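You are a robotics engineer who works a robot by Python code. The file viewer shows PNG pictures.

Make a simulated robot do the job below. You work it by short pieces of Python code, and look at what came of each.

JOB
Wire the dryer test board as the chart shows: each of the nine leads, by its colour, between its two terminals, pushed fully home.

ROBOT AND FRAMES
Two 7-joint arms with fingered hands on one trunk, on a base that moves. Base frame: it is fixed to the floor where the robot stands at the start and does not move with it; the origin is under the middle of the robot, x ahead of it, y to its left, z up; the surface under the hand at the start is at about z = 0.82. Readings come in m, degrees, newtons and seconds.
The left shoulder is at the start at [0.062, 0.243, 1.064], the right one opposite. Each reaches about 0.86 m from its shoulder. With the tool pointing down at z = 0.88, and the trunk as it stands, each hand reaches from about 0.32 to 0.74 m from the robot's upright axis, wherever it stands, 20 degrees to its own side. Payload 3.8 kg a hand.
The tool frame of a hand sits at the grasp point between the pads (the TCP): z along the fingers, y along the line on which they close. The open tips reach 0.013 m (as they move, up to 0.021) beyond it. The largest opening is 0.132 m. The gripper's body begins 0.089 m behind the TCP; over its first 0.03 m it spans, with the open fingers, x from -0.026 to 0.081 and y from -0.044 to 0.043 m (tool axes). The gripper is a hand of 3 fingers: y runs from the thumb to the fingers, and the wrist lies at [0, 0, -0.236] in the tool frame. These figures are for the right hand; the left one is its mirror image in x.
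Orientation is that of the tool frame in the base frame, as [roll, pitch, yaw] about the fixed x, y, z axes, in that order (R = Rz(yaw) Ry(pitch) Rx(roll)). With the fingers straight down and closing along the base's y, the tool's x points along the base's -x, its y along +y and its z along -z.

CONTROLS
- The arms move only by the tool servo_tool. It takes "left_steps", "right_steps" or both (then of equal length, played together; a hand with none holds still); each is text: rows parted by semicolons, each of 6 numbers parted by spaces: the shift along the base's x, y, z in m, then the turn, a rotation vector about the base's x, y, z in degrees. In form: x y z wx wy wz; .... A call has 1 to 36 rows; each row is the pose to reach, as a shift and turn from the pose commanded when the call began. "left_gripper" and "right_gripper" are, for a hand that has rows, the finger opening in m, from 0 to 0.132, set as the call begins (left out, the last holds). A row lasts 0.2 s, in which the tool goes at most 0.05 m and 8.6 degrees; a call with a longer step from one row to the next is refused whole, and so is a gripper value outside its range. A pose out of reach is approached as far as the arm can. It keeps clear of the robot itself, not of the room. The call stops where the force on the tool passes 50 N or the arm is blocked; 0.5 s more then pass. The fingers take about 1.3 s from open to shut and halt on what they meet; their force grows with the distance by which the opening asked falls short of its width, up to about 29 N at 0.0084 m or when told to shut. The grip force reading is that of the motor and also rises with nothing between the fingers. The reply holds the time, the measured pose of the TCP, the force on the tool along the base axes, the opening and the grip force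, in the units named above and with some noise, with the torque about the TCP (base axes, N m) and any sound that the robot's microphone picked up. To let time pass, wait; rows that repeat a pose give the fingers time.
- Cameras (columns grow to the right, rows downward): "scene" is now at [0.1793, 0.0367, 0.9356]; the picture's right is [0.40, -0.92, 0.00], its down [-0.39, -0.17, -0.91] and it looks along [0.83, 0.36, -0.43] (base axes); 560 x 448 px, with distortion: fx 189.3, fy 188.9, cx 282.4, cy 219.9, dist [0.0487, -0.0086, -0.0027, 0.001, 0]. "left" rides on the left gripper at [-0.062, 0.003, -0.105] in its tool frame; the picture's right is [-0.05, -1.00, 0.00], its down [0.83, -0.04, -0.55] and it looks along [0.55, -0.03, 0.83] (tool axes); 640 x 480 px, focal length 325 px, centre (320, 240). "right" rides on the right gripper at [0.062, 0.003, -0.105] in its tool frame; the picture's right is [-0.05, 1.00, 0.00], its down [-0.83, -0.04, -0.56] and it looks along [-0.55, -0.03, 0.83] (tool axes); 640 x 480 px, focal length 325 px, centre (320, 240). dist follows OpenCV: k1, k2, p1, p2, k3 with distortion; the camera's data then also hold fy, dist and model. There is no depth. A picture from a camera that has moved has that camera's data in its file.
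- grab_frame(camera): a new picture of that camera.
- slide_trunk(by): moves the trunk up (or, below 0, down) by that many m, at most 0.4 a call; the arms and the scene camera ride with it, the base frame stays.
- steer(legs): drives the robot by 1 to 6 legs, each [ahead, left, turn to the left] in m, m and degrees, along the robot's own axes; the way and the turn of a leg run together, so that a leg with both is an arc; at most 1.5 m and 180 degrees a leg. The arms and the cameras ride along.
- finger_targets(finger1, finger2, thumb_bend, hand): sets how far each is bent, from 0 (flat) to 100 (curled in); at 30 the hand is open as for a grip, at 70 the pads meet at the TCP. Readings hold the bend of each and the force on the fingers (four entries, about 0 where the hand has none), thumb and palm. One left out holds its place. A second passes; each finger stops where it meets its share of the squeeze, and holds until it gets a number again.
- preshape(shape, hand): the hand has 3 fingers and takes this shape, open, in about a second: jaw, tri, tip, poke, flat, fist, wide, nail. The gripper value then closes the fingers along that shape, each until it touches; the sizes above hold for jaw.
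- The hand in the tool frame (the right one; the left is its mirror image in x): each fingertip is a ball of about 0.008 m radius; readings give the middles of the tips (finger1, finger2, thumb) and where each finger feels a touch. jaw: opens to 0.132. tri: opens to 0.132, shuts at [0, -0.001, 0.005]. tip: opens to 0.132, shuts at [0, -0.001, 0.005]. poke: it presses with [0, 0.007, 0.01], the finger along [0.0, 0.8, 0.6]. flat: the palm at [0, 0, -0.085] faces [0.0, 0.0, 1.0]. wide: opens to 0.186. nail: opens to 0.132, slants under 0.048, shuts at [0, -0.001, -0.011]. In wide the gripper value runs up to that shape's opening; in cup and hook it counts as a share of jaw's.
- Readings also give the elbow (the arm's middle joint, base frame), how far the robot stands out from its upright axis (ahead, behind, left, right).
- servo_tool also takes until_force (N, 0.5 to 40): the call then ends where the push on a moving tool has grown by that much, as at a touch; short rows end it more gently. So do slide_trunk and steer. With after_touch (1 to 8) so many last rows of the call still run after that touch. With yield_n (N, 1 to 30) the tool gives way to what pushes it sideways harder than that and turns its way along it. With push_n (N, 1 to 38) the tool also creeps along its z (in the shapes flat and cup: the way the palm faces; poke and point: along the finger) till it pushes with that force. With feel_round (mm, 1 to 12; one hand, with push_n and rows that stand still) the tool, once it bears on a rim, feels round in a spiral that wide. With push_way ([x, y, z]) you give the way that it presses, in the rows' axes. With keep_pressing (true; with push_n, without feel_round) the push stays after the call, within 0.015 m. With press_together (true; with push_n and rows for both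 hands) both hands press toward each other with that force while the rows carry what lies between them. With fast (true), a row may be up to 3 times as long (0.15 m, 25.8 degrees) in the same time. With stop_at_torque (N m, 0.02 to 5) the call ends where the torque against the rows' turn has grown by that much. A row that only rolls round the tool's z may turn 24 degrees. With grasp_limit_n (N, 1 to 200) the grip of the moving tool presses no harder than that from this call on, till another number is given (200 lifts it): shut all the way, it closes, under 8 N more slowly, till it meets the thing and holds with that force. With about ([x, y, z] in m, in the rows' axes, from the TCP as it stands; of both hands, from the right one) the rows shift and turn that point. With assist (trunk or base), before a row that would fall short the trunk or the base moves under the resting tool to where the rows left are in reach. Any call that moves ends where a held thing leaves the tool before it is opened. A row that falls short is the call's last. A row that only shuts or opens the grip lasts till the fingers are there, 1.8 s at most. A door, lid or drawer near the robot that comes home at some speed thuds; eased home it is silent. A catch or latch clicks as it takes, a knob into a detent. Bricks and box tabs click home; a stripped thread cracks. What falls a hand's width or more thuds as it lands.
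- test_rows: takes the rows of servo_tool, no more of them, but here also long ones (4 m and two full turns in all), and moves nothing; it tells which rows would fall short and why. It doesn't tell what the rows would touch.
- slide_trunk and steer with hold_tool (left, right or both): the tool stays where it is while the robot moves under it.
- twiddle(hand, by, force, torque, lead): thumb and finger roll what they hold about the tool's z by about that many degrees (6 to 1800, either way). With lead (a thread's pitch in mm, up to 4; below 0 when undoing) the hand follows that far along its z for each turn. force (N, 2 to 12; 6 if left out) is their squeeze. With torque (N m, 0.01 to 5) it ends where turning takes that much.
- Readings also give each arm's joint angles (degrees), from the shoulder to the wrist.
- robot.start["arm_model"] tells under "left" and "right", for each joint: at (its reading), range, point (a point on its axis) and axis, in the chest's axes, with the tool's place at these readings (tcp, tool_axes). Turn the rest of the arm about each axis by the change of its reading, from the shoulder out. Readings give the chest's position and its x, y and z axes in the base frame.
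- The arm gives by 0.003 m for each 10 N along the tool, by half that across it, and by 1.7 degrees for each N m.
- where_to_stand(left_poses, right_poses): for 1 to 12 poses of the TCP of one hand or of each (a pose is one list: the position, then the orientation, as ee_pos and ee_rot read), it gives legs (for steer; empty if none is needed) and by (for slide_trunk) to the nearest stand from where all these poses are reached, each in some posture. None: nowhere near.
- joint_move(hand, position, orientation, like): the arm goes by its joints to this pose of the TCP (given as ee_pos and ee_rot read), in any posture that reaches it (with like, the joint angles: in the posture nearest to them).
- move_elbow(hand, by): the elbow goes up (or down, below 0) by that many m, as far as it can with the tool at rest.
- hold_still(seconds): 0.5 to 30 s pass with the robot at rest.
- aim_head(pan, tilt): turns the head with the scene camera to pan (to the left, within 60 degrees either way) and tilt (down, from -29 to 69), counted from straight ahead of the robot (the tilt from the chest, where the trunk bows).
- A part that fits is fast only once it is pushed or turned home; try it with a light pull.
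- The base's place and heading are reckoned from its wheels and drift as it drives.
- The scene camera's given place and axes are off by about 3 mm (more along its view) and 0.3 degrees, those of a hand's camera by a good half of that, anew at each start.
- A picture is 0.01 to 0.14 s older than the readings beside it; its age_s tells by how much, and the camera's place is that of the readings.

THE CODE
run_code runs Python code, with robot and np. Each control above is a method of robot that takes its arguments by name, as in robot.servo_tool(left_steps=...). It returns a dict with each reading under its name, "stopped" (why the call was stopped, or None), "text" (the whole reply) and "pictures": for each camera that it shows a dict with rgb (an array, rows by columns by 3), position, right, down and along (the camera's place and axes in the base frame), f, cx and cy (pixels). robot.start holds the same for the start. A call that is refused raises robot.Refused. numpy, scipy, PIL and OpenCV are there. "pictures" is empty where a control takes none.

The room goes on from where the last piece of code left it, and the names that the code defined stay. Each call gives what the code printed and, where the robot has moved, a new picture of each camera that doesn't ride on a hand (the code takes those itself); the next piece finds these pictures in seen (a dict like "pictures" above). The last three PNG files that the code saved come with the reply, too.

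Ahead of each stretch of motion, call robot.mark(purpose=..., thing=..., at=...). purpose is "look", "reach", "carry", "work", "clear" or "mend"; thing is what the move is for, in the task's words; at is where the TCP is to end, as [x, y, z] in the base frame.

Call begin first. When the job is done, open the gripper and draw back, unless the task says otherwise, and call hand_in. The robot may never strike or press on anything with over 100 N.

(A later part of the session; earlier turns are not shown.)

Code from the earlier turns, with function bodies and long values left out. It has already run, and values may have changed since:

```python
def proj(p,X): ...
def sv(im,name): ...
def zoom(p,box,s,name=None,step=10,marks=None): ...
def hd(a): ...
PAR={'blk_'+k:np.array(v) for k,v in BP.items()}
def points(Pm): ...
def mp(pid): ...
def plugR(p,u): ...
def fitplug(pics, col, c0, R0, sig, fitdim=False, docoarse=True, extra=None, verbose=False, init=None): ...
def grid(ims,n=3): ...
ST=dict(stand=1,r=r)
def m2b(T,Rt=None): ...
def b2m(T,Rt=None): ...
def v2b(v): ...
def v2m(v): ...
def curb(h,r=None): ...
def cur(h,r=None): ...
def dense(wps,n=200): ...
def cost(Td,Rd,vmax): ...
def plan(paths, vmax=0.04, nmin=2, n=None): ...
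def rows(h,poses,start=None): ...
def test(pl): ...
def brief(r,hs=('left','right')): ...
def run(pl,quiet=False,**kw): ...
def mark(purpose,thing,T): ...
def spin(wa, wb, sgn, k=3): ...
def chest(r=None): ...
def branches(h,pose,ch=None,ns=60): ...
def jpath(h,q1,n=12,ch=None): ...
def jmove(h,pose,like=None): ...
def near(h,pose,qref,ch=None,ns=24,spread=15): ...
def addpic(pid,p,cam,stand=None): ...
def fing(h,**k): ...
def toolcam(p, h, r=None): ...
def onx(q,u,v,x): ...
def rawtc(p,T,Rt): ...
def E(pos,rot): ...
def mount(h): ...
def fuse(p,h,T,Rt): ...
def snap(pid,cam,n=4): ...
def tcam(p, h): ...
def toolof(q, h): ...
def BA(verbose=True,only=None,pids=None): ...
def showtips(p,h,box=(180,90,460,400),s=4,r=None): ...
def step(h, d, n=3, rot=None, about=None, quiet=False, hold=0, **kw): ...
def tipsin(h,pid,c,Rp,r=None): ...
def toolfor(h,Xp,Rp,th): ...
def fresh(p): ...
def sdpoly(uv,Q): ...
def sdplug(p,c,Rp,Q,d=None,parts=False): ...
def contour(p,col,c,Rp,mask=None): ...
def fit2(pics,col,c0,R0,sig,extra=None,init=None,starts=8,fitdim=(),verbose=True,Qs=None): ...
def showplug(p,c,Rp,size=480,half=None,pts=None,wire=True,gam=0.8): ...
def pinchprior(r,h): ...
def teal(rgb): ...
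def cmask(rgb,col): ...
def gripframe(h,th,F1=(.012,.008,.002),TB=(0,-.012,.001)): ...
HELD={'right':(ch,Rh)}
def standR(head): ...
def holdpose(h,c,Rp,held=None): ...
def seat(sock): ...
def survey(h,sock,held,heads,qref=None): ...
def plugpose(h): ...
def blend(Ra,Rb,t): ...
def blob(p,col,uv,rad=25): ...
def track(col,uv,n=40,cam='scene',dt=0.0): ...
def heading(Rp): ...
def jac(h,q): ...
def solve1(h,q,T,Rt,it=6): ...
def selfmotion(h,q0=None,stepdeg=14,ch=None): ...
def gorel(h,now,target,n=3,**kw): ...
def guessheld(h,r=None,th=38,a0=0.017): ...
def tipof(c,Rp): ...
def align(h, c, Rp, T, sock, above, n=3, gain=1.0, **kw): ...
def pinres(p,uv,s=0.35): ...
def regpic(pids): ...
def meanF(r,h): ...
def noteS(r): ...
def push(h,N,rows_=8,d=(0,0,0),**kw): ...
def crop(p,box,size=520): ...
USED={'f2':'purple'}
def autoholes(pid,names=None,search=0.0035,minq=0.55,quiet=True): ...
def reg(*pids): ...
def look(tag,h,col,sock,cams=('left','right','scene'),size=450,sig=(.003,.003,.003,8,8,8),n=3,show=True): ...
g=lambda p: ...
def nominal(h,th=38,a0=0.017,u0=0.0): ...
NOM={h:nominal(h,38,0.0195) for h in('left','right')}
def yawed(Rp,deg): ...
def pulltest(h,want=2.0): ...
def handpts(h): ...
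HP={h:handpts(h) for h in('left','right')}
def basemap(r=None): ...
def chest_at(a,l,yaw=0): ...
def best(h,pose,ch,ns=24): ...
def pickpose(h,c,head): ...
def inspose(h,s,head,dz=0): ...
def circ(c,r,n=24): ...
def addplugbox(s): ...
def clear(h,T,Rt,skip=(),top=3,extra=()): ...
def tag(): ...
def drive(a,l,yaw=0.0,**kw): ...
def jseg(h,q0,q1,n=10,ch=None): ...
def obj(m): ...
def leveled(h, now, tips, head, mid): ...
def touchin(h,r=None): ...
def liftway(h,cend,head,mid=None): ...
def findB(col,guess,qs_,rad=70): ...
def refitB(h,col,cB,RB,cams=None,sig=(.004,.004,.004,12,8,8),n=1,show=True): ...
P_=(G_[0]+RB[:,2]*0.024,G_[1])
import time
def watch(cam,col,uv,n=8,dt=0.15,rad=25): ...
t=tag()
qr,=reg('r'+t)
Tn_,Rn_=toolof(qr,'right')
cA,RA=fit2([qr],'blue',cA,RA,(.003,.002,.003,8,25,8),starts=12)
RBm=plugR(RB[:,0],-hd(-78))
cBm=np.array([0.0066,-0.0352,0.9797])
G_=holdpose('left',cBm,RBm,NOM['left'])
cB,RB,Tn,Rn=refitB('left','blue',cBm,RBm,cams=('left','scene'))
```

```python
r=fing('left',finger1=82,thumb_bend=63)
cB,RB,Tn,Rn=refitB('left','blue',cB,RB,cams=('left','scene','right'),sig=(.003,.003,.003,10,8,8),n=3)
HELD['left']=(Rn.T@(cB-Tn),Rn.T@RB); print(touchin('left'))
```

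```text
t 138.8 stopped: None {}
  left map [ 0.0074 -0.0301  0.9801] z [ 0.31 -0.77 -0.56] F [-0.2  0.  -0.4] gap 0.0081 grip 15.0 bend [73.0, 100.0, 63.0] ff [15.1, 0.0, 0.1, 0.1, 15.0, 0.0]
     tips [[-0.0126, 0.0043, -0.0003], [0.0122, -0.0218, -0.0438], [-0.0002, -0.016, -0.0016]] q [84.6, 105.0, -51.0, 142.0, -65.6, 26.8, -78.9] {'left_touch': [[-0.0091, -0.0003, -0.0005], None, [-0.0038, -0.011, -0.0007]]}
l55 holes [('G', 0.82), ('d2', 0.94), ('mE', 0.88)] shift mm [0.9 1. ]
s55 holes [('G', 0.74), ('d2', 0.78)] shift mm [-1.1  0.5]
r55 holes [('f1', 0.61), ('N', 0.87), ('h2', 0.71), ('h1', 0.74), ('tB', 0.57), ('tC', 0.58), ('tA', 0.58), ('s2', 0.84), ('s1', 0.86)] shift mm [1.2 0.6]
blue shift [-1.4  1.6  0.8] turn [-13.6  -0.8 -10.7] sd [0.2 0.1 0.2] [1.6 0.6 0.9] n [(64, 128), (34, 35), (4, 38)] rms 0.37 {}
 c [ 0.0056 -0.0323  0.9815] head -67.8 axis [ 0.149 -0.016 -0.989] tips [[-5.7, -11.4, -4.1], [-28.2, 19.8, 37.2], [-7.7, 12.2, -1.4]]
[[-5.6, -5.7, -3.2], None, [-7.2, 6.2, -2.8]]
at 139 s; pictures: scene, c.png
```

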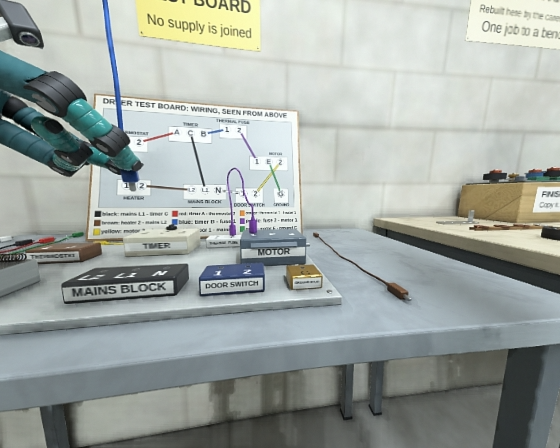

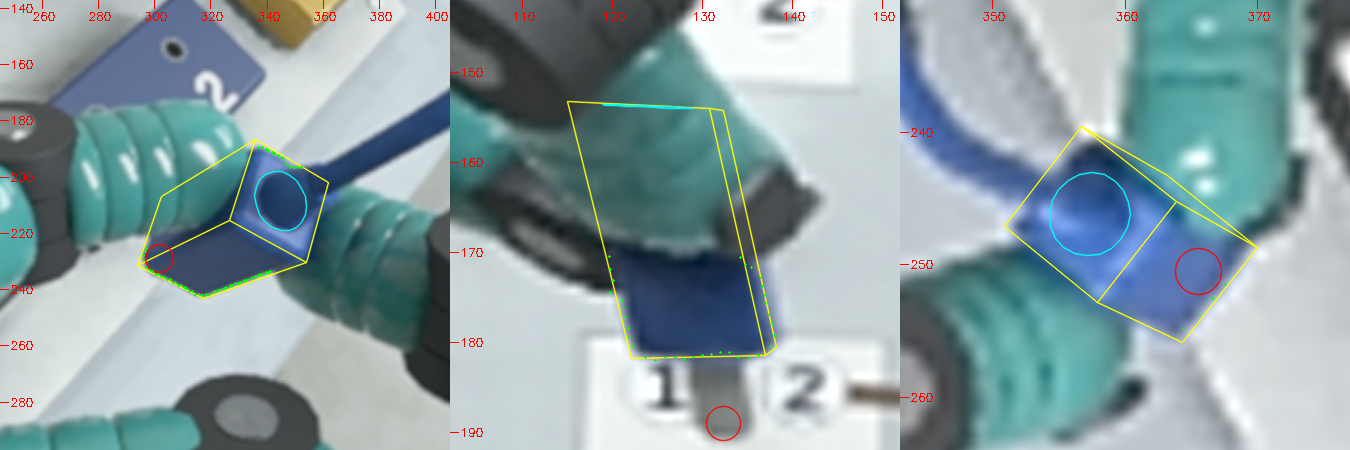

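```python
cA=np.array([0.01132,-0.08344,1.25012]); RA=plugR([0.089,-0.158,-0.983],-hd(75.4)); HELD['right']=(Rn_.T@(cA-Tn_),Rn_.T@RA)
def hover(h,s,head,dz=0.024): return holdpose(h,seat(s)+[0,0,0.010+dz],standR(head))
for hl in(-25,-35):
    PL=hover('left','tB',hl,0.014); print(hl,clear('left',*holdpose('left',seat('tB'),standR(hl)),top=4))
    for hr,cA_ in[(10,[0.17,-0.10,1.06]),(20,[0.16,-0.10,1.06]),(0,[0.18,-0.10,1.06])]:
        PR=holdpose('right',cA_,standR(hr)); mid=(PL[0]+[-0.03,-0.004,0.035],PL[1])
        pl=plan({'left':[mid,PL],'right':[PR]},vmax=0.03); print(hr,len(pl['left']),test(pl).split('\n')[0:2])
for hr in(-20,-10,0,10): 
    P_=holdpose('right',seat('f1'),standR(hr)); print(hr,clear('right',*P_,top=4,extra=('tB',)),best('right',P_,chest()))
```

```text
-25 [('knob/f1m', 3), ('timer/f2m', 5), ('knobdisc/f1m', 6), ('fuse/th', 43)]
10 12 ['every row is in reach', 'left fingertips at the last pose, as now bent (base frame): [[0.633, 0.284, 0.915], [0.585, 0.269, 0.938], [0.624, 0.262, 0.917]]']
20 12 ['every row is in reach', 'left fingertips at the last pose, as now bent (base frame): [[0.633, 0.284, 0.915], [0.585, 0.269, 0.938], [0.624, 0.262, 0.917]]']
0 12 ['every row is in reach', 'left fingertips at the last pose, as now bent (base frame): [[0.633, 0.284, 0.915], [0.585, 0.269, 0.938], [0.624, 0.262, 0.917]]']
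-35 [('knob/f1m', -2), ('knobdisc/f1m', 2), ('timer/f2m', 5), ('fuse/th', 43)]
10 11 ['every row is in reach', 'left fingertips at the last pose, as now bent (base frame): [[0.634, 0.282, 0.915], [0.584, 0.276, 0.938], [0.622, 0.263, 0.917]]']
20 11 ['every row is in reach', 'left fingertips at the last pose, as now bent (base frame): [[0.634, 0.282, 0.915], [0.584, 0.276, 0.938], [0.622, 0.263, 0.917]]']
0 12 ['every row is in reach', 'left fingertips at the last pose, as now bent (base frame): [[0.634, 0.282, 0.915], [0.584, 0.276, 0.938], [0.622, 0.263, 0.917]]']
-20 [('plug_tB/thp', -1), ('wire_tB/thp', -1), ('fuse/f1m', 7), ('timer/thm', 7)] (36, [132, 14, -110, 77, -128, 76, 55], 1.14)
-10 [('plug_f2/f1', 5), ('plug_tB/thp', 6), ('fuse/f1m', 7), ('timer/thm', 8)] (27, [130, 21, -108, 86, -137, 72, 52], 1.14)
0 [('plug_f2/f1m', 0), ('wire_f2/f1m', 4), ('fuse/f1m', 7), ('timer/thm', 10)] (20, [129, 27, -108, 92, -144, 64, 49], 1.14)
10 [('plug_f2/f1m', -6), ('wire_f2/f1m', -2), ('wire_m1/palm', 2), ('motor/f2p', 3)] (13, [123, 35, -102, 96, -151, 58, 39], 1.12)
at 139 s; pictures: scene
```

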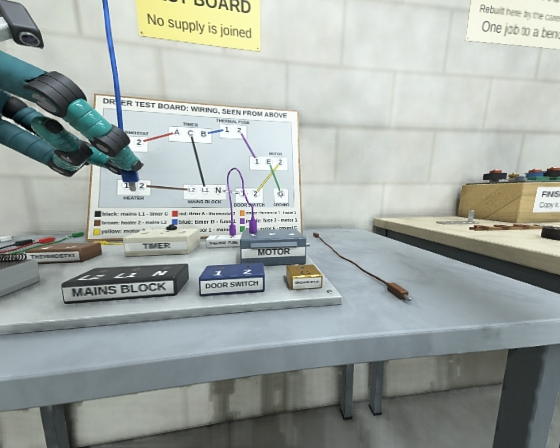

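```python
for hl in(-20,-15,-10,0,10):
    P_=holdpose('left',seat('tB'),standR(hl)); print(hl,clear('left',*P_,top=4),best('left',P_,chest()),P_[1][:,2].round(2))
print(HP['left'][2][:60] if len(HP['left'][2])<200 else set(HP['left'][2]))
```

```text
-20 [('timer/f2m', 5), ('knob/f1m', 6), ('knobdisc/f1m', 8), ('fuse/th', 43)] (30, [72, 64, -38, 113, -133, 58, -17], 0.97) [ 0.71 -0.35 -0.61]
-15 [('timer/f2m', 5), ('knob/f1', 8), ('knobdisc/f1', 10), ('fuse/th', 42)] (25, [74, 63, -40, 115, -138, 62, -9], 0.98) [ 0.74 -0.29 -0.61]
-10 [('timer/f2m', 5), ('knob/f1', 10), ('knobdisc/f1', 12), ('fuse/th', 42)] (22, [84, 67, -55, 116, -142, 62, 6], 1.02) [ 0.76 -0.22 -0.61]
0 [('timer/f2m', 5), ('knob/f1', 14), ('knobdisc/f1', 14), ('fuse/th', 42)] (18, [103, 68, -79, 117, -145, 66, 29], 1.08) [ 0.79 -0.09 -0.61]
10 [('timer/f2m', 5), ('knobdisc/f1', 15), ('knob/f1', 16), ('fuse/th', 43)] (19, [112, 63, -89, 116, -144, 74, 42], 1.11) [ 0.79  0.05 -0.61]
['f1', 'f1', 'f1', 'f1', 'f1m', 'f1m', 'f1m', 'f1m', 'f1p', 'f1p', 'f1p', 'f1p', 'th', 'th', 'th', 'th', 'thm', 'thm', 'thm', 'thm', 'thp', 'thp', 'thp', 'thp', 'f2', 'f2', 'f2', 'f2', 'f2m', 'f2m', 'f2m', 'f2m', 'f2p', 'f2p', 'f2p', 'f2p', 'palm', 'palm', 'palm', 'palm', 'palm', 'palm', 'palm', 'palm', 'palm', 'palm', 'palm', 'palm', 'palm', 'palm', 'palm', 'palm', 'palm', 'palm', 'palm', 'palm', 'palm', 'palm', 'palm', 'palm']
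at 139 s; pictures: none, as the robot has not moved
```

```python
PL=hover('left','tB',-12,0.014); PR=holdpose('right',[0.18,-0.085,1.06],standR(5)); mid=(PL[0]+[-0.03,-0.004,0.035],PL[1])
pl=plan({'left':[mid,PL],'right':[PR]},vmax=0.028); print(len(pl['left']),test(pl))
mark('carry','blue lead to timer B',PL[0])
r=run(pl)
t=tag(); c,Rp,Tn,Rn=look(t,'left','blue','tB'); HELD['left']=(Rn.T@(c-Tn),Rn.T@Rp)
sv(np.hstack([np.asarray(mp('r'+t)['rgb']).astype(np.uint8),np.asarray(mp('l'+t)['rgb']).astype(np.uint8)]),'a.png')
```

```text
13 every row is in reach
left fingertips at the last pose, as now bent (base frame): [[0.631, 0.285, 0.915], [0.587, 0.26, 0.938], [0.627, 0.262, 0.917]]
right fingertips at the last pose, as now bent (base frame): [[0.577, 0.17, 1.065], [0.526, 0.189, 1.08], [0.564, 0.189, 1.066]]
t 141.9 stopped: None {"left joints allow a turn about the tool's z of": [240.0, -220.0], "right joints allow a turn about the tool's z of": [180.0, -220.0]}
  >> left joints allow a turn about the tool's z of: [240.0, -220.0]
  >> right joints allow a turn about the tool's z of: [180.0, -220.0]
  left map [0.2399 0.0051 0.909 ] z [ 0.75 -0.25 -0.62] F [ 0.1 -0.8  0.2] gap 0.0078 grip 15.3 bend [73.0, 100.0, 63.0] ff [15.5, 0.0, 0.0, 0.0, 15.5, 0.0]
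     tips [[-0.0126, 0.0043, -0.0003], [0.0122, -0.0218, -0.0438], [-0.0002, -0.016, -0.0016]] q [79.9, 65.4, -44.2, 116.1, -136.8, 65.7, -3.2] {'left_touch': [[-0.0085, 0.0002, -0.0009], None, [-0.0029, -0.011, -0.0019]]}
  right map [ 0.1731 -0.0845  1.058 ] z [ 0.83  0.19 -0.52] F [ 0.8 -0.6  0.2] gap 0.0088 grip 7.9 bend [72.0, 100.0, 61.0] ff [7.4, 0.1, 0.0, 0.0, 8.0, 0.1]
     tips [[0.012, 0.0059, 0.0016], [-0.0121, -0.0214, -0.0427], [0.0, -0.0134, -0.0048]] q [140.1, 45.2, -87.0, 113.3, -126.0, 77.1, 31.3] {'right_touch': [[0.0097, 0.0007, 0.0024], None, [0.0041, -0.0101, 0.0044]]}
   off target mm [ 0.8 -0.2  0.2] deg 0.5
   off target mm [ 0.8  0.8 -0.8] deg 0.46
l56 holes [('tB', 0.56)] shift mm [-0.4 -0.7]
r56 holes [('m2', 0.71), ('N', 0.74), ('L1', 0.74), ('L2', 0.78)] shift mm [ 1.5 -0.6]
s56 holes [('G', 0.69), ('d2', 0.74)] shift mm [-0.6  1. ]
blue shift [ 1.  -0.7 -0.1] turn [2.7 1.4 1.4] sd [0.8 0.4 0.4] [2.3 0.8 1.1] n [(62, 166), (0, 14), (13, 27)] rms 0.32 {}
  tip-hole mm [ 0.5  0.6 13.1] axis [ 0.01  -0.025 -1.   ]
at 142 s; pictures: scene, f.png, a.png
```

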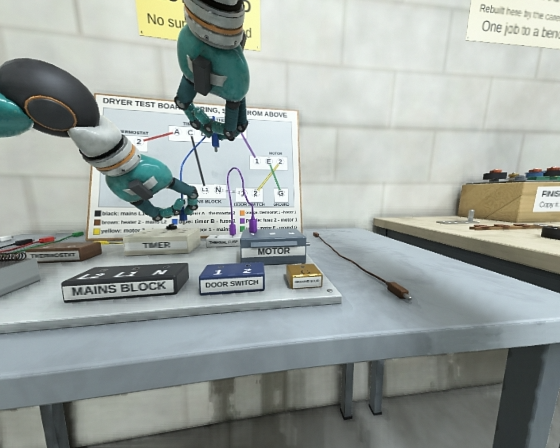

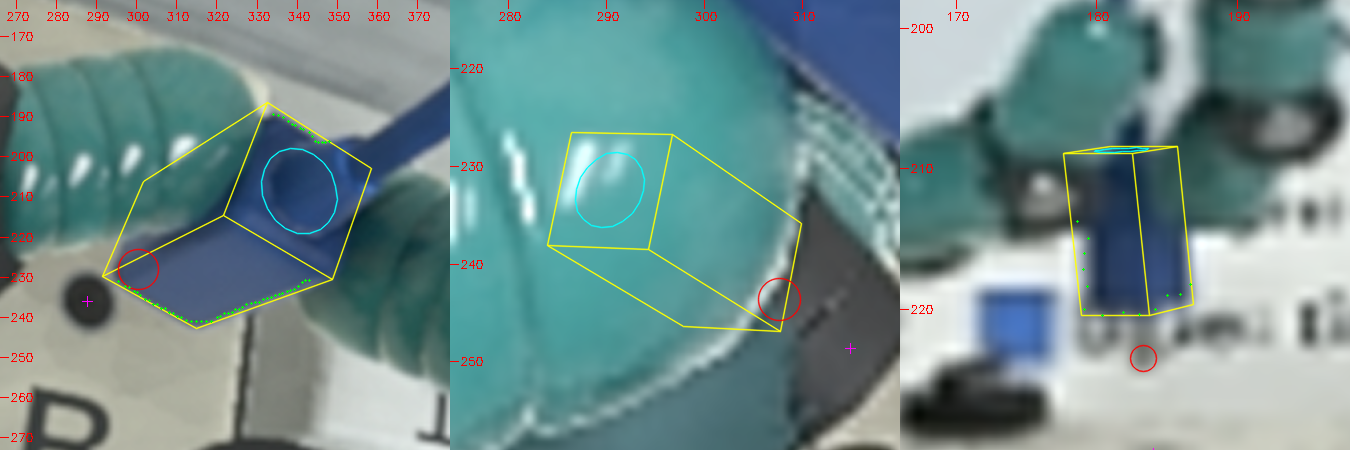

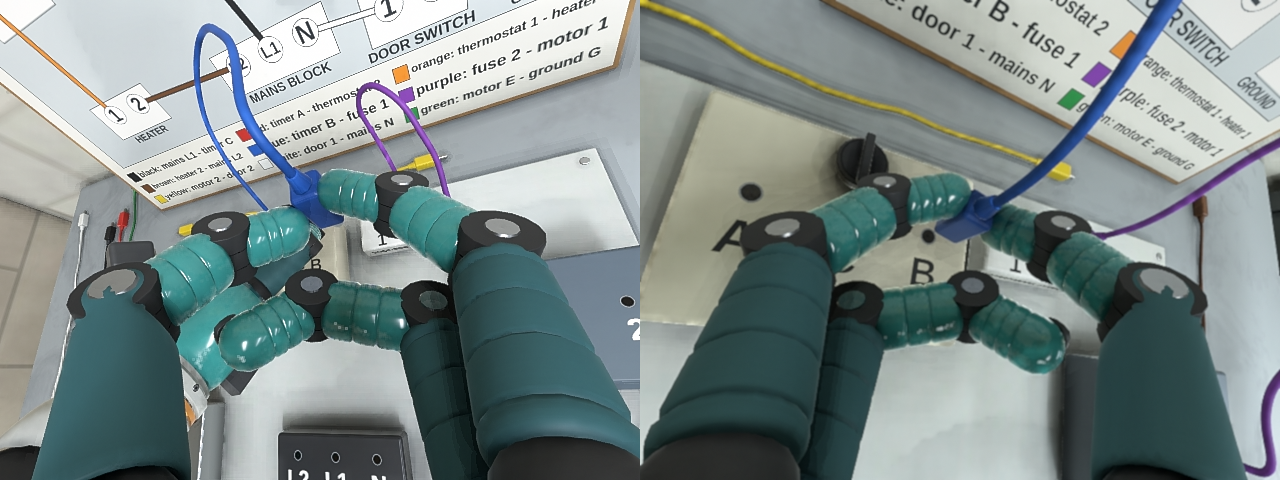

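```python
mark('carry','blue plug into timer B',cur('left')[0]+[0,0,-0.023])
r=align('left',c,Rp,Tn,'tB',0.003,quiet=True)
r=step('left',[0,0,-0.012],8,until_force=3)
t=tag(); c,Rp,Tn,Rn=look(t,'left','blue','tB',cams=('left','scene'),sig=(.001,.001,.001,3,3,3))
```

```text
align mm [ -0.5  -0.6 -10.1] tilt [ 1.4  0.6 -0. ]
t 144.8 stopped: stopped in row 7 (left hand): the force on the tool changed by as much as was asked; the commanded pose now lies on the row's line, as far along as the tool got {"left joints allow a turn about the tool's z of": [240.0, -220.0], 'stopped in row 7 (left hand)': "the force on the tool changed by as much as was asked; the commanded pose now lies on the row's line, as far along as the tool got"}
  >> left joints allow a turn about the tool's z of: [240.0, -220.0]
  >> stopped in row 7 (left hand): the force on the tool changed by as much as was asked; the commanded pose now lies on the row's line, as far along as the tool got
  left map [0.2392 0.0054 0.8921] z [ 0.74 -0.23 -0.63] F [0.8 0.2 0.6] gap 0.0078 grip 16.5 bend [73.0, 100.0, 63.0] ff [17.1, 0.1, 0.0, 0.0, 16.0, 0.1]
     tips [[-0.0126, 0.0043, -0.0003], [0.0122, -0.0218, -0.0438], [0.0004, -0.0157, -0.0015]] q [79.1, 64.2, -45.4, 115.5, -138.8, 65.8, -3.4] {'left_touch': [[-0.0089, 0.0003, -0.0004], None, [-0.0028, -0.0113, -0.0022]]}
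l57 no holes
s57 holes [('G', 0.69), ('d2', 0.75)] shift mm [-0.6  0.9]
blue shift [ 0.4  0.1 -0.1] turn [ 0.5 -0.2 -0.5] sd [0.7 0.3 0.3] [1.8 0.7 0.9] n [(64, 163), (12, 12)] rms 0.33 {}
  tip-hole mm [ 0.7  0.1 -4.1] axis [ 0.004  0.004 -1.   ]
at 145 s; pictures: scene, f.png
```

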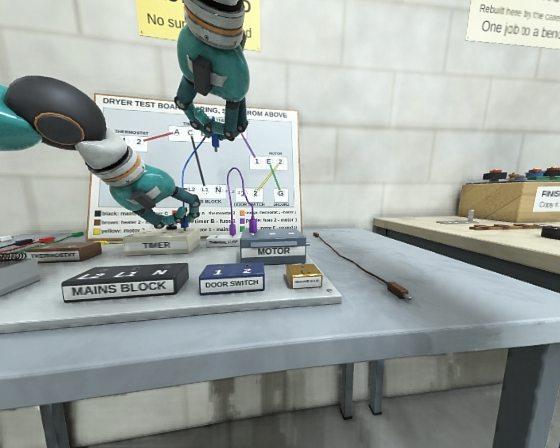

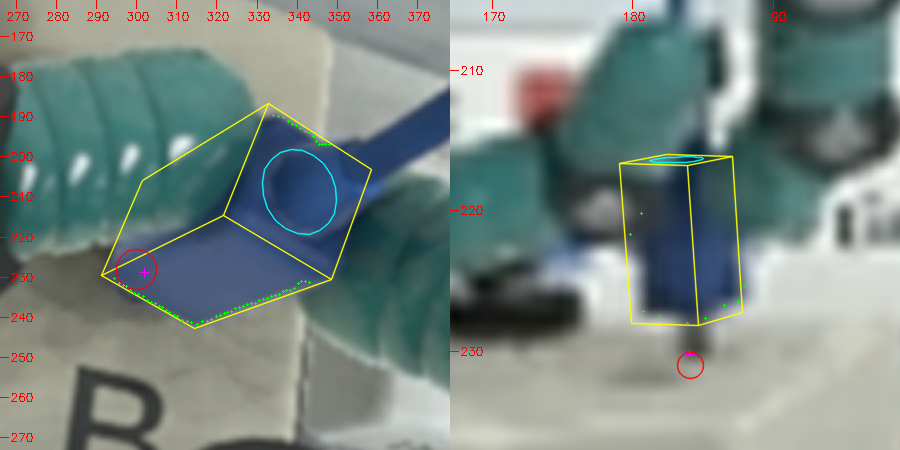

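```python
mark('work','press blue plug home in timer B',cur('left')[0]+[0,0,-0.007])
r=push('left',16,10); print(r['left_touch'])
t=tag(); c,Rp,Tn,Rn=look(t,'left','blue','tB',cams=('left','scene'),sig=(.003,.002,.002,5,5,5))
```

```text
push 16 down 8.4 z [0.2397 0.0039 0.8837] F [ 1.8  1.4 10.5] [24.9, 0.0, 0.0, 0.0, 21.5, 0.1] [-0.0121, 0.0042, -0.0013] [0.0, -0.0148, -0.0016] None ['heard: snap']
[[-0.0093, 0.0013, -0.001], None, [-0.0034, -0.01, -0.0028]]
l58 no holes
s58 holes [('G', 0.72), ('d2', 0.76)] shift mm [-1.   0.7]
blue shift [-0.6  0.1  0.6] turn [ 1.3 -0.8 -2.2] sd [1.  0.5 0.5] [2.  0.9 0.9] n [(64, 156), (8, 9)] rms 0.31 {}
  tip-hole mm [  0.5  -0.8 -11.4] axis [ 0.018  0.031 -0.999]
at 147 s; pictures: scene, f.png
```

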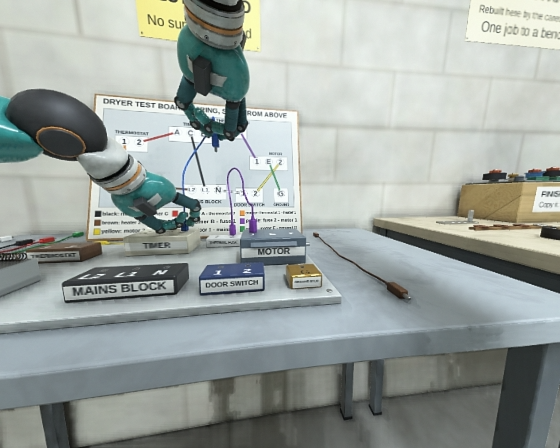

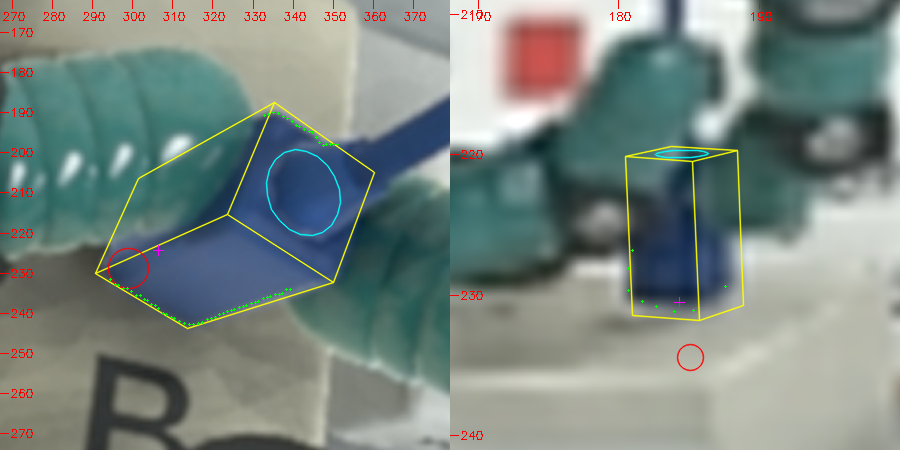

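```python
mark('work','light pull on blue plug in timer B',cur('left')[0]+[0,0,0.006])
ok=pulltest('left'); print(ok)
if ok:
    mark('clear','blue plug in timer B',[0.12,0.09,0.98])
    r=fing('left',finger1=68,thumb_bend=58)
    USED['tB']='blue'; addplugbox('tB')
    t=tag(); snap('l'+t,'left',3); snap('s'+t,'scene',3); ql,qs=reg('l'+t,'s'+t)
    c,Rp=fit2([ql,qs],'blue',seat('tB'),standR(-14),(.0005,.0005,.004,10,1,1)); print('depth',((points(PAR)['tB']-tipof(c,Rp))*1e3).round(1),tipsin('left','l'+t,c,Rp))
    sv(np.hstack([showplug(ql,c,Rp,500,half=90),showplug(qs,c,Rp,500,half=30)]),'c.png')
```

```text
pull [np.float64(10.5), (np.float64(8.7), np.float64(5.0), []), (np.float64(5.8), np.float64(0.0), []), (np.float64(1.9), np.float64(-1.3), []), (np.float64(1.2), np.float64(-3.3), [])] rose 4.9
True
t 152.3 stopped: None {}
  left map [0.2388 0.004  0.8899] z [ 0.74 -0.23 -0.63] F [-0.7 -0.9 -0.7] gap 0.0219 grip 0.1 bend [68.0, 100.0, 58.0] ff [0.0, 0.0, 0.1, 0.0, 0.0, 0.0]
     tips [[-0.0122, 0.0122, 0.0045], [0.0122, -0.0218, -0.0438], [0.0001, -0.0225, -0.0014]] q [78.8, 63.8, -45.2, 115.4, -139.2, 65.9, -3.4] {}
l59 no holes
s59 holes [('G', 0.68), ('d2', 0.75)] shift mm [-0.8  0.9]
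blue shift [0.5 0.3 0.5] turn [21.6  0.5  7. ] sd [0.6 0.2 0.3] [1.2 0.8 0.5] n [(105, 221), (21, 22)] rms 0.96 {}
depth [ 1.5  2.8 10.3] [[ -7.  -15.8   0.7]
 [-30.8  39.   23.4]
 [-13.3  18.8 -11.7]]
at 152 s; pictures: scene, c.png
```

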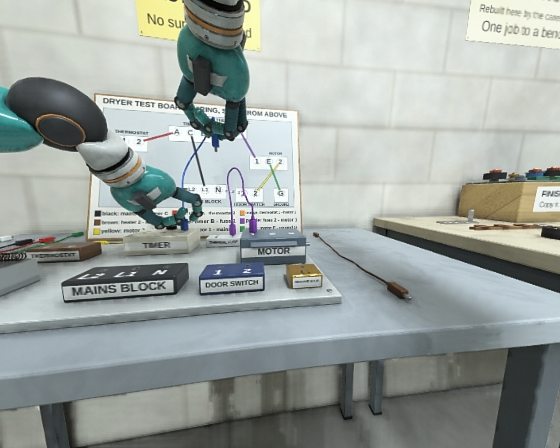

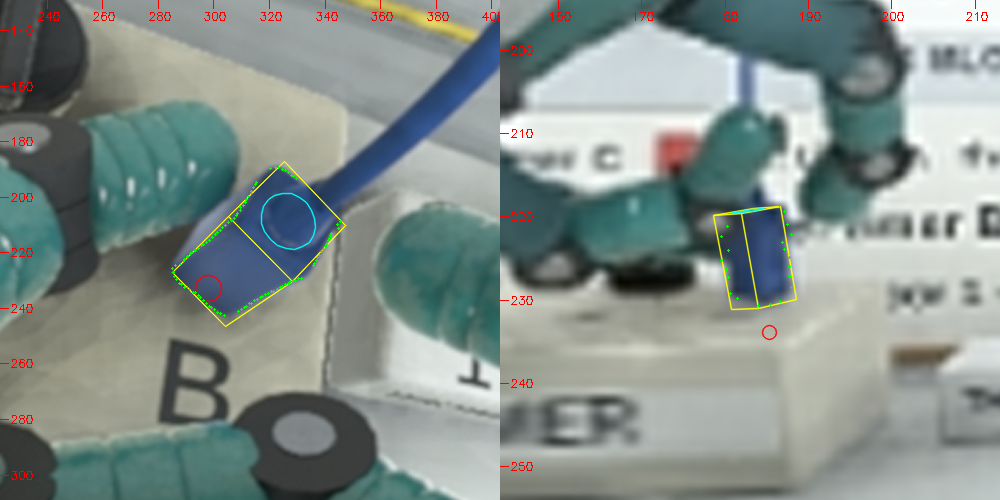

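```python
TL,RL=cur('left')
WL=[(TL-hd(-22)*0.03+[0,0,0.012],RL),(TL-hd(-30)*0.09+[0,0,0.06],yawed(RL,-8)),(np.array([0.09,0.16,1.02]),yawed(RL,-30))]
for hr in(-30,-25,-20,-15,-10):
    P_=holdpose('right',seat('f1'),standR(hr)); print(hr,clear('right',*P_,top=4),best('right',P_,chest()))
PR=hover('right','f1',-12,0.02)
pL=plan({'left':WL},vmax=0.03)['left']; n1=len(pL); pR=plan({'right':[(PR[0]+[-0.015,0,0.06],PR[1]),PR]},vmax=0.028)['right']
def stagger(pa,pb,ha,hb,lag):
    N=max(len(pa),len(pb)+lag); A=pa+[pa[-1]]*(N-len(pa)); B=[cur(hb)]*lag+pb; B=B+[B[-1]]*(N-len(B)); return {ha:A,hb:B}
pl=stagger(pL,pR,'left','right',3); print(len(pl['left']),test(pl))
```

```text
-30 [('wire_tB/thp', -6), ('plug_tB/thp', -5), ('timer/f2', 6), ('fuse/f2', 7)] (31, [130, 8, -107, 66, -124, 83, 54], 1.11)
-25 [('plug_tB/thp', -4), ('wire_tB/thp', -4), ('fuse/f2', 7), ('timer/thm', 7)] (34, [131, 11, -109, 72, -126, 80, 55], 1.13)
-20 [('plug_tB/thp', -1), ('wire_tB/thp', -1), ('fuse/f1m', 7), ('timer/thm', 7)] (34, [131, 15, -108, 78, -129, 77, 54], 1.13)
-15 [('plug_tB/thp', 2), ('wire_tB/thp', 4), ('fuse/f1m', 7), ('timer/thm', 8)] (9, [111, 20, -81, 82, -154, 88, 35], 1.03)
-10 [('plug_f2/f1', 5), ('plug_tB/thp', 6), ('fuse/f1m', 7), ('timer/thm', 8)] (26, [129, 22, -107, 86, -137, 72, 51], 1.13)
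12 every row is in reach
left fingertips at the last pose, as now bent (base frame): [[0.476, 0.423, 1.02], [0.42, 0.418, 1.049], [0.453, 0.395, 1.031]]
right fingertips at the last pose, as now bent (base frame): [[0.652, 0.202, 0.902], [0.608, 0.235, 0.917], [0.644, 0.224, 0.903]]
at 152 s; pictures: scene
```

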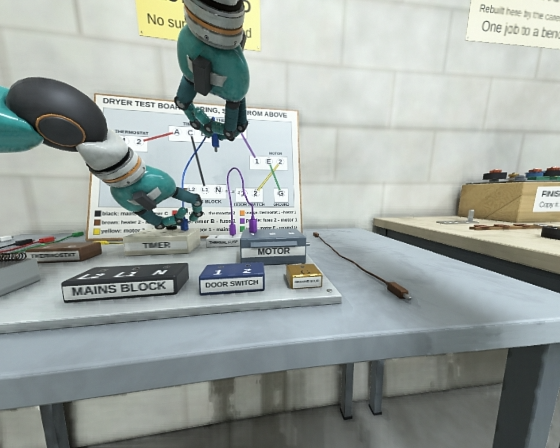

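```python
PR=hover('right','f1',-10,0.022); pR=plan({'right':[(PR[0]+[-0.015,0,0.06],PR[1]),PR]},vmax=0.028)['right']
pl=stagger(pL,pR,'left','right',3)
mark('carry','blue lead to fuse 1',PR[0])
r=run(pl)
t=tag(); c,Rp,Tn,Rn=look(t,'right','blue','f1',cams=('right','scene','left'),sig=(.003,.002,.003,8,15,8))
sv(np.hstack([np.asarray(mp('r'+t)['rgb']).astype(np.uint8),np.asarray(mp('l'+t)['rgb']).astype(np.uint8)]),'a.png')
```

```text
t 155.1 stopped: None {"left joints allow a turn about the tool's z of": [80.0, -320.0], "right joints allow a turn about the tool's z of": [150.0, -240.0]}
  >> left joints allow a turn about the tool's z of: [80.0, -320.0]
  >> right joints allow a turn about the tool's z of: [150.0, -240.0]
  left map [0.0907 0.1599 1.0198] z [ 0.53 -0.57 -0.63] F [-0.3  0.6  0.6] gap 0.0218 grip 0.0 bend [68.0, 100.0, 58.0] ff [0.0, 0.0, 0.1, 0.1, 0.0, 0.1]
     tips [[-0.0122, 0.0122, 0.0045], [0.0122, -0.0218, -0.0438], [0.0001, -0.0225, -0.0014]] q [78.0, 123.2, -51.4, 120.5, -34.7, 36.0, -98.5] {}
  right map [ 0.254  -0.0597  0.8972] z [ 0.85 -0.02 -0.52] F [-0.6 -0.4  0.1] gap 0.0085 grip 7.3 bend [72.0, 100.0, 61.0] ff [7.5, 0.0, 0.0, 0.1, 7.7, 0.0]
     tips [[0.012, 0.0059, 0.0016], [-0.0121, -0.0214, -0.0427], [0.0, -0.0134, -0.0048]] q [125.4, 24.4, -97.6, 87.2, -139.9, 77.1, 43.4] {'right_touch': [[0.0096, 0.0015, 0.0023], None, [0.0047, -0.0099, 0.0037]]}
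   off target mm [ 0.7 -0.1 -0.2] deg 0.22
   off target mm [ 1.1  0.7 -1.1] deg 0.35
r60 no holes
s60 holes [('G', 0.79), ('d2', 0.78), ('d1', 0.81)] shift mm [-0.4  0.8]
l60 holes [('G', 0.71), ('f1', 0.68), ('L2', 0.92), ('tC', 0.69), ('tA', 0.68), ('s2', 0.93), ('s1', 0.9)] shift mm [-0.4 -0. ]
blue shift [ 2.9 -0.9 -2.2] turn [ 3.1 -0.4  0.6] sd [1.4 0.6 0.9] [1.5 1.3 0.8] n [(79, 186), (0, 0), (0, 93)] rms 0.33 {}
  tip-hole mm [ 3.4  0.5 18.3] axis [-0.011 -0.013 -1.   ]
at 155 s; pictures: scene, f.png, a.png
```

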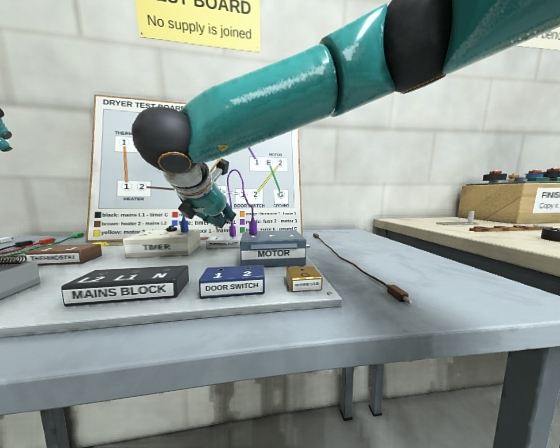

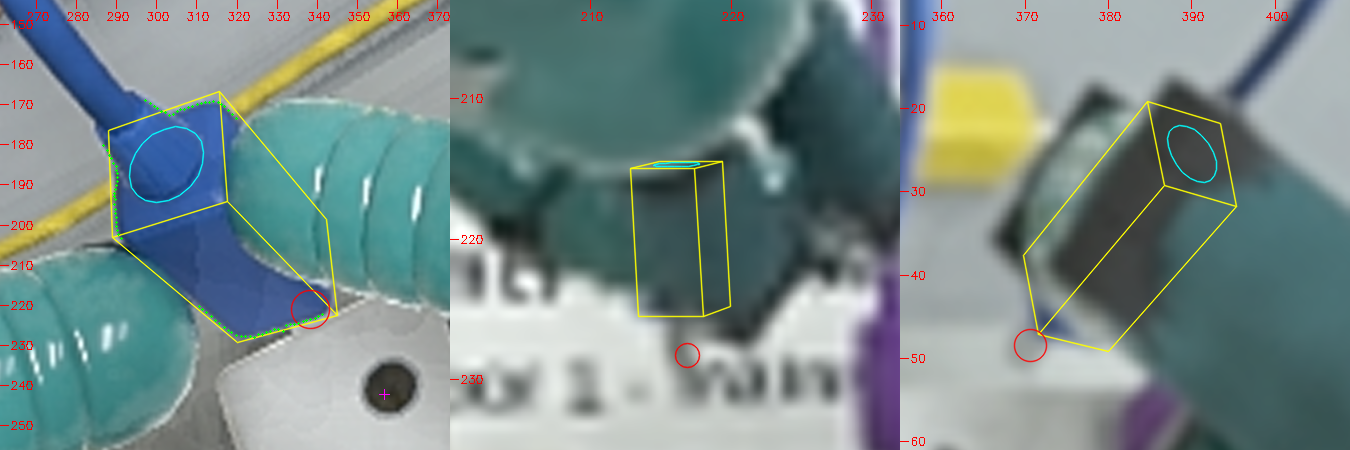

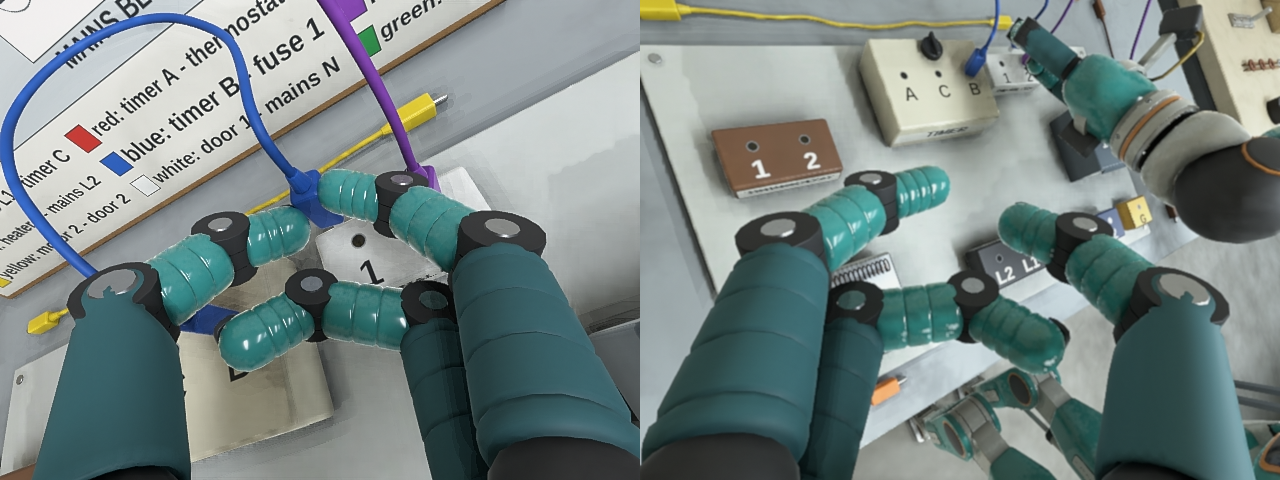

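```python
qr,qs,ql=[fresh(mp(k+t)) for k in 'rsl']
tp=tipof(c,Rp)
sv(np.hstack([zoom(ql,(355,30,395,70),14,step=5,marks=[proj(ql,tp),proj(ql,points(PAR)['f1'])]),zoom(qs,(200,210,240,250),14,step=5,marks=[proj(qs,tp),proj(qs,points(PAR)['f1'])]),zoom(qr,(330,215,370,255),14,step=5,marks=[proj(qr,tp),proj(qr,points(PAR)['f1'])])]),'c.png')
```

```text
at 155 s; pictures: c.png
```

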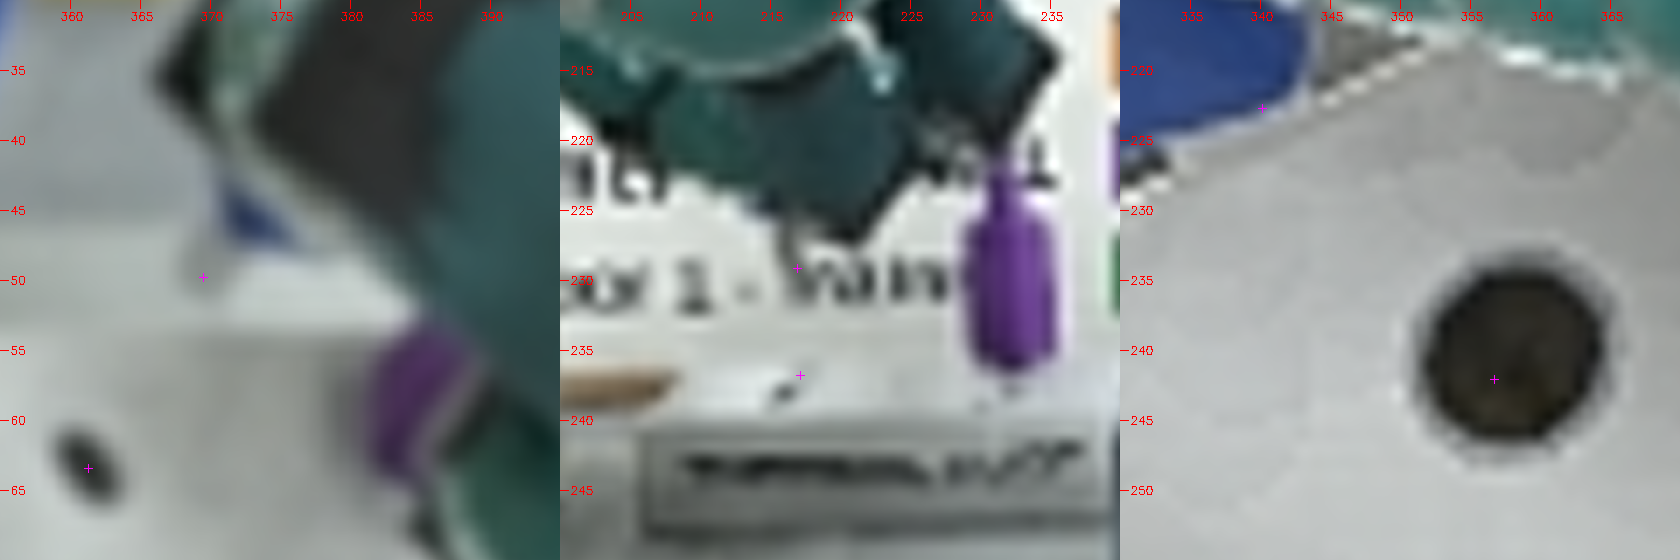

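```python
HELD['right']=(Rn.T@(c-Tn),Rn.T@Rp); print(touchin('right'))
mark('carry','blue plug into fuse 1',cur('right')[0]+[-0.003,-0.001,-0.028])
r=align('right',c+[-0.0004,0.0003,0],Rp,Tn,'f1',0.003,quiet=True,n=4)
r=step('right',[0,0,-0.012],8,until_force=2.5)
t=tag(); c,Rp,Tn,Rn=look(t,'right','blue','f1',cams=('right','scene','left'),sig=(.001,.001,.001,3,5,3))
```

```text
[[-7.1, 5.4, 2.9], None, [-7.1, -7.1, 3.8]]
align mm [ -3.   -0.8 -15.3] tilt [ 0.7 -0.6  0. ]
t 158.1 stopped: stopped in row 7 (right hand): the force on the tool changed by as much as was asked; the commanded pose now lies on the row's line, as far along as the tool got {"right joints allow a turn about the tool's z of": [140.0, -250.0], 'stopped in row 7 (right hand)': "the force on the tool changed by as much as was asked; the commanded pose now lies on the row's line, as far along as the tool got"}
  >> right joints allow a turn about the tool's z of: [140.0, -250.0]
  >> stopped in row 7 (right hand): the force on the tool changed by as much as was asked; the commanded pose now lies on the row's line, as far along as the tool got
  right map [ 0.2499 -0.0623  0.8764] z [ 0.86 -0.02 -0.52] F [-0.6 -2.1  0. ] gap 0.0087 grip 9.0 bend [72.0, 100.0, 61.0] ff [8.8, 0.1, 0.1, 0.0, 9.0, 0.0]
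     tips [[0.012, 0.0059, 0.0016], [-0.0121, -0.0214, -0.0427], [0.0, -0.0134, -0.0048]] q [123.3, 23.8, -98.7, 87.8, -143.0, 77.2, 46.2] {'right_touch': [[0.0091, 0.0019, 0.0039], None, [0.005, -0.01, 0.004]]}
r61 no holes
s61 holes [('G', 0.79), ('d2', 0.76), ('d1', 0.81)] shift mm [-0.4  0.6]
l61 holes [('L2', 0.92), ('tC', 0.68), ('tA', 0.68), ('s2', 0.93), ('s1', 0.91)] shift mm [-0.3 -0.2]
blue shift [ 0.1  0.1 -0.4] turn [0.  0.9 2. ] sd [0.7 0.3 0.5] [1.3 0.8 0.6] n [(83, 181), (0, 0), (0, 67)] rms 0.31 {}
  tip-hole mm [ 0.3 -1.7 -2.6] axis [ 0.007 -0.036 -0.999]
at 158 s; pictures: scene, f.png
```

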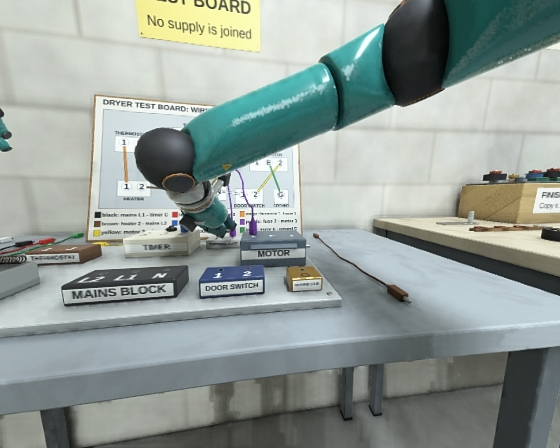

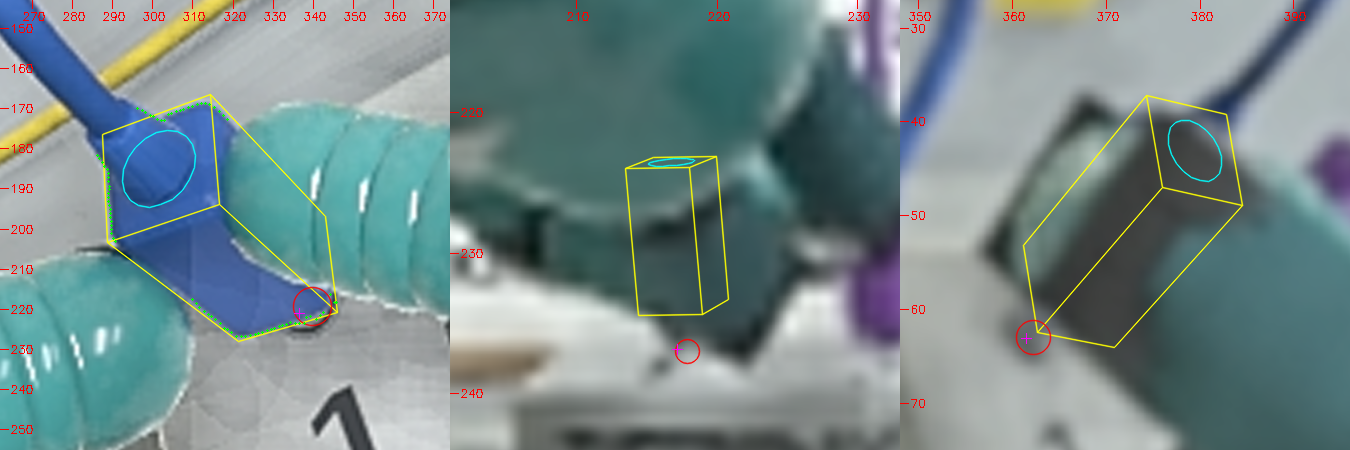

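```python
HELD['right']=(Rn.T@(c-Tn),Rn.T@Rp)
mark('work','press blue plug home in fuse 1',cur('right')[0]+[0,0,-0.008])
r=push('right',8,6,d=(0.0003,0.0010,0)); print(touchin('right'))
t=tag(); c,Rp,Tn,Rn=look(t,'right','blue','f1',cams=('right','left'),sig=(.002,.001,.002,5,8,5))
```

```text
push 8 down 4.0 z [ 0.2502 -0.0592  0.8724] F [-1.4 -2.6  6. ] [9.4, 0.0, 0.0, 0.1, 9.5, 0.0] [0.0116, 0.0053, 0.0011] [0.0009, -0.0135, -0.0002] None []
[[-0.7, 4.9, -0.4], None, [-6.4, -9.4, 0.2]]
r62 no holes
l62 holes [('L2', 0.92), ('tC', 0.69), ('tA', 0.69), ('s2', 0.94), ('s1', 0.91)] shift mm [-0.9 -0.1]
blue shift [-1.6 -1.5 -3.4] turn [ 5.9 -6.4  6.7] sd [0.3 0.2 0.2] [1.8 0.6 0.8] n [(91, 149), (16, 111)] rms 0.46 {}
  tip-hole mm [ 1.6 -0.4 -4.8] axis [-0.126 -0.116 -0.985]
at 160 s; pictures: scene, f.png
```

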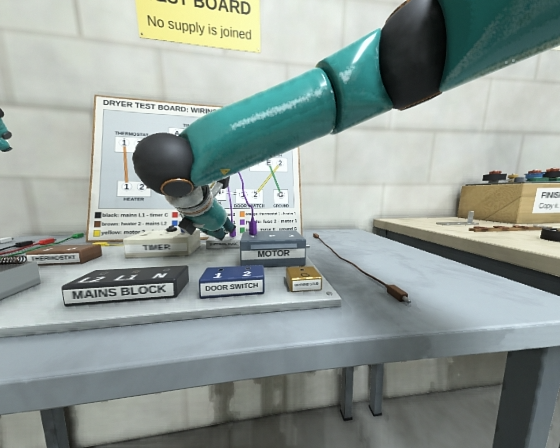

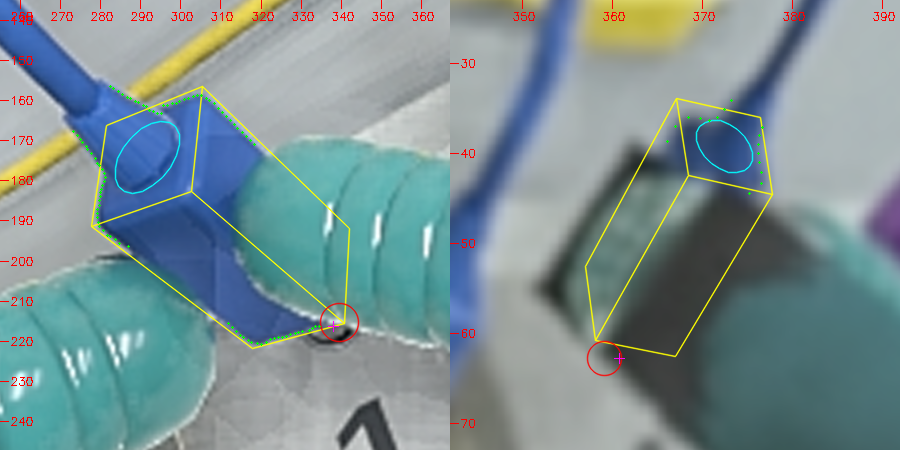

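```python
HELD['right']=(Rn.T@(c-Tn),Rn.T@Rp)
r=step('right',[-0.0025,-0.0025,0.0],2,hold=1); print(touchin('right'))
t=tag(); c,Rp,Tn,Rn=look(t,'right','blue','f1',cams=('right','left'),sig=(.002,.002,.002,8,8,8))
```

```text
t 160.6 stopped: None {"right joints allow a turn about the tool's z of": [140.0, -250.0]}
  >> right joints allow a turn about the tool's z of: [140.0, -250.0]
  right map [ 0.2481 -0.0624  0.8711] z [ 0.86 -0.02 -0.51] F [ 0.5 -1.1  2.1] gap 0.0073 grip 7.4 bend [73.0, 100.0, 63.0] ff [6.0, 0.1, 0.0, 0.0, 6.6, 0.0]
     tips [[0.0124, 0.0047, -0.0003], [-0.0121, -0.0214, -0.0427], [0.0, -0.0151, -0.0007]] q [122.7, 23.5, -98.9, 87.9, -143.8, 77.6, 47.1] {'right_touch': [[0.0068, 0.001, 0.0076], None, [0.0041, -0.0132, 0.0083]]}
[[0.2, 5.0, 3.2], None, [-4.9, -8.4, 5.2]]
r63 no holes
l63 holes [('L2', 0.92), ('tC', 0.69), ('tA', 0.69), ('s2', 0.93), ('s1', 0.92)] shift mm [-1.  -0.1]
blue shift [-0.9 -1.3  0.1] turn [ 2.3  3.9 -1.6] sd [0.3 0.3 0.3] [1.9 0.6 0.8] n [(87, 167), (16, 113)] rms 0.46 {}
  tip-hole mm [ 0.7 -1.6 -5.1] axis [-0.056 -0.113 -0.992]
at 161 s; pictures: scene, f.png
```

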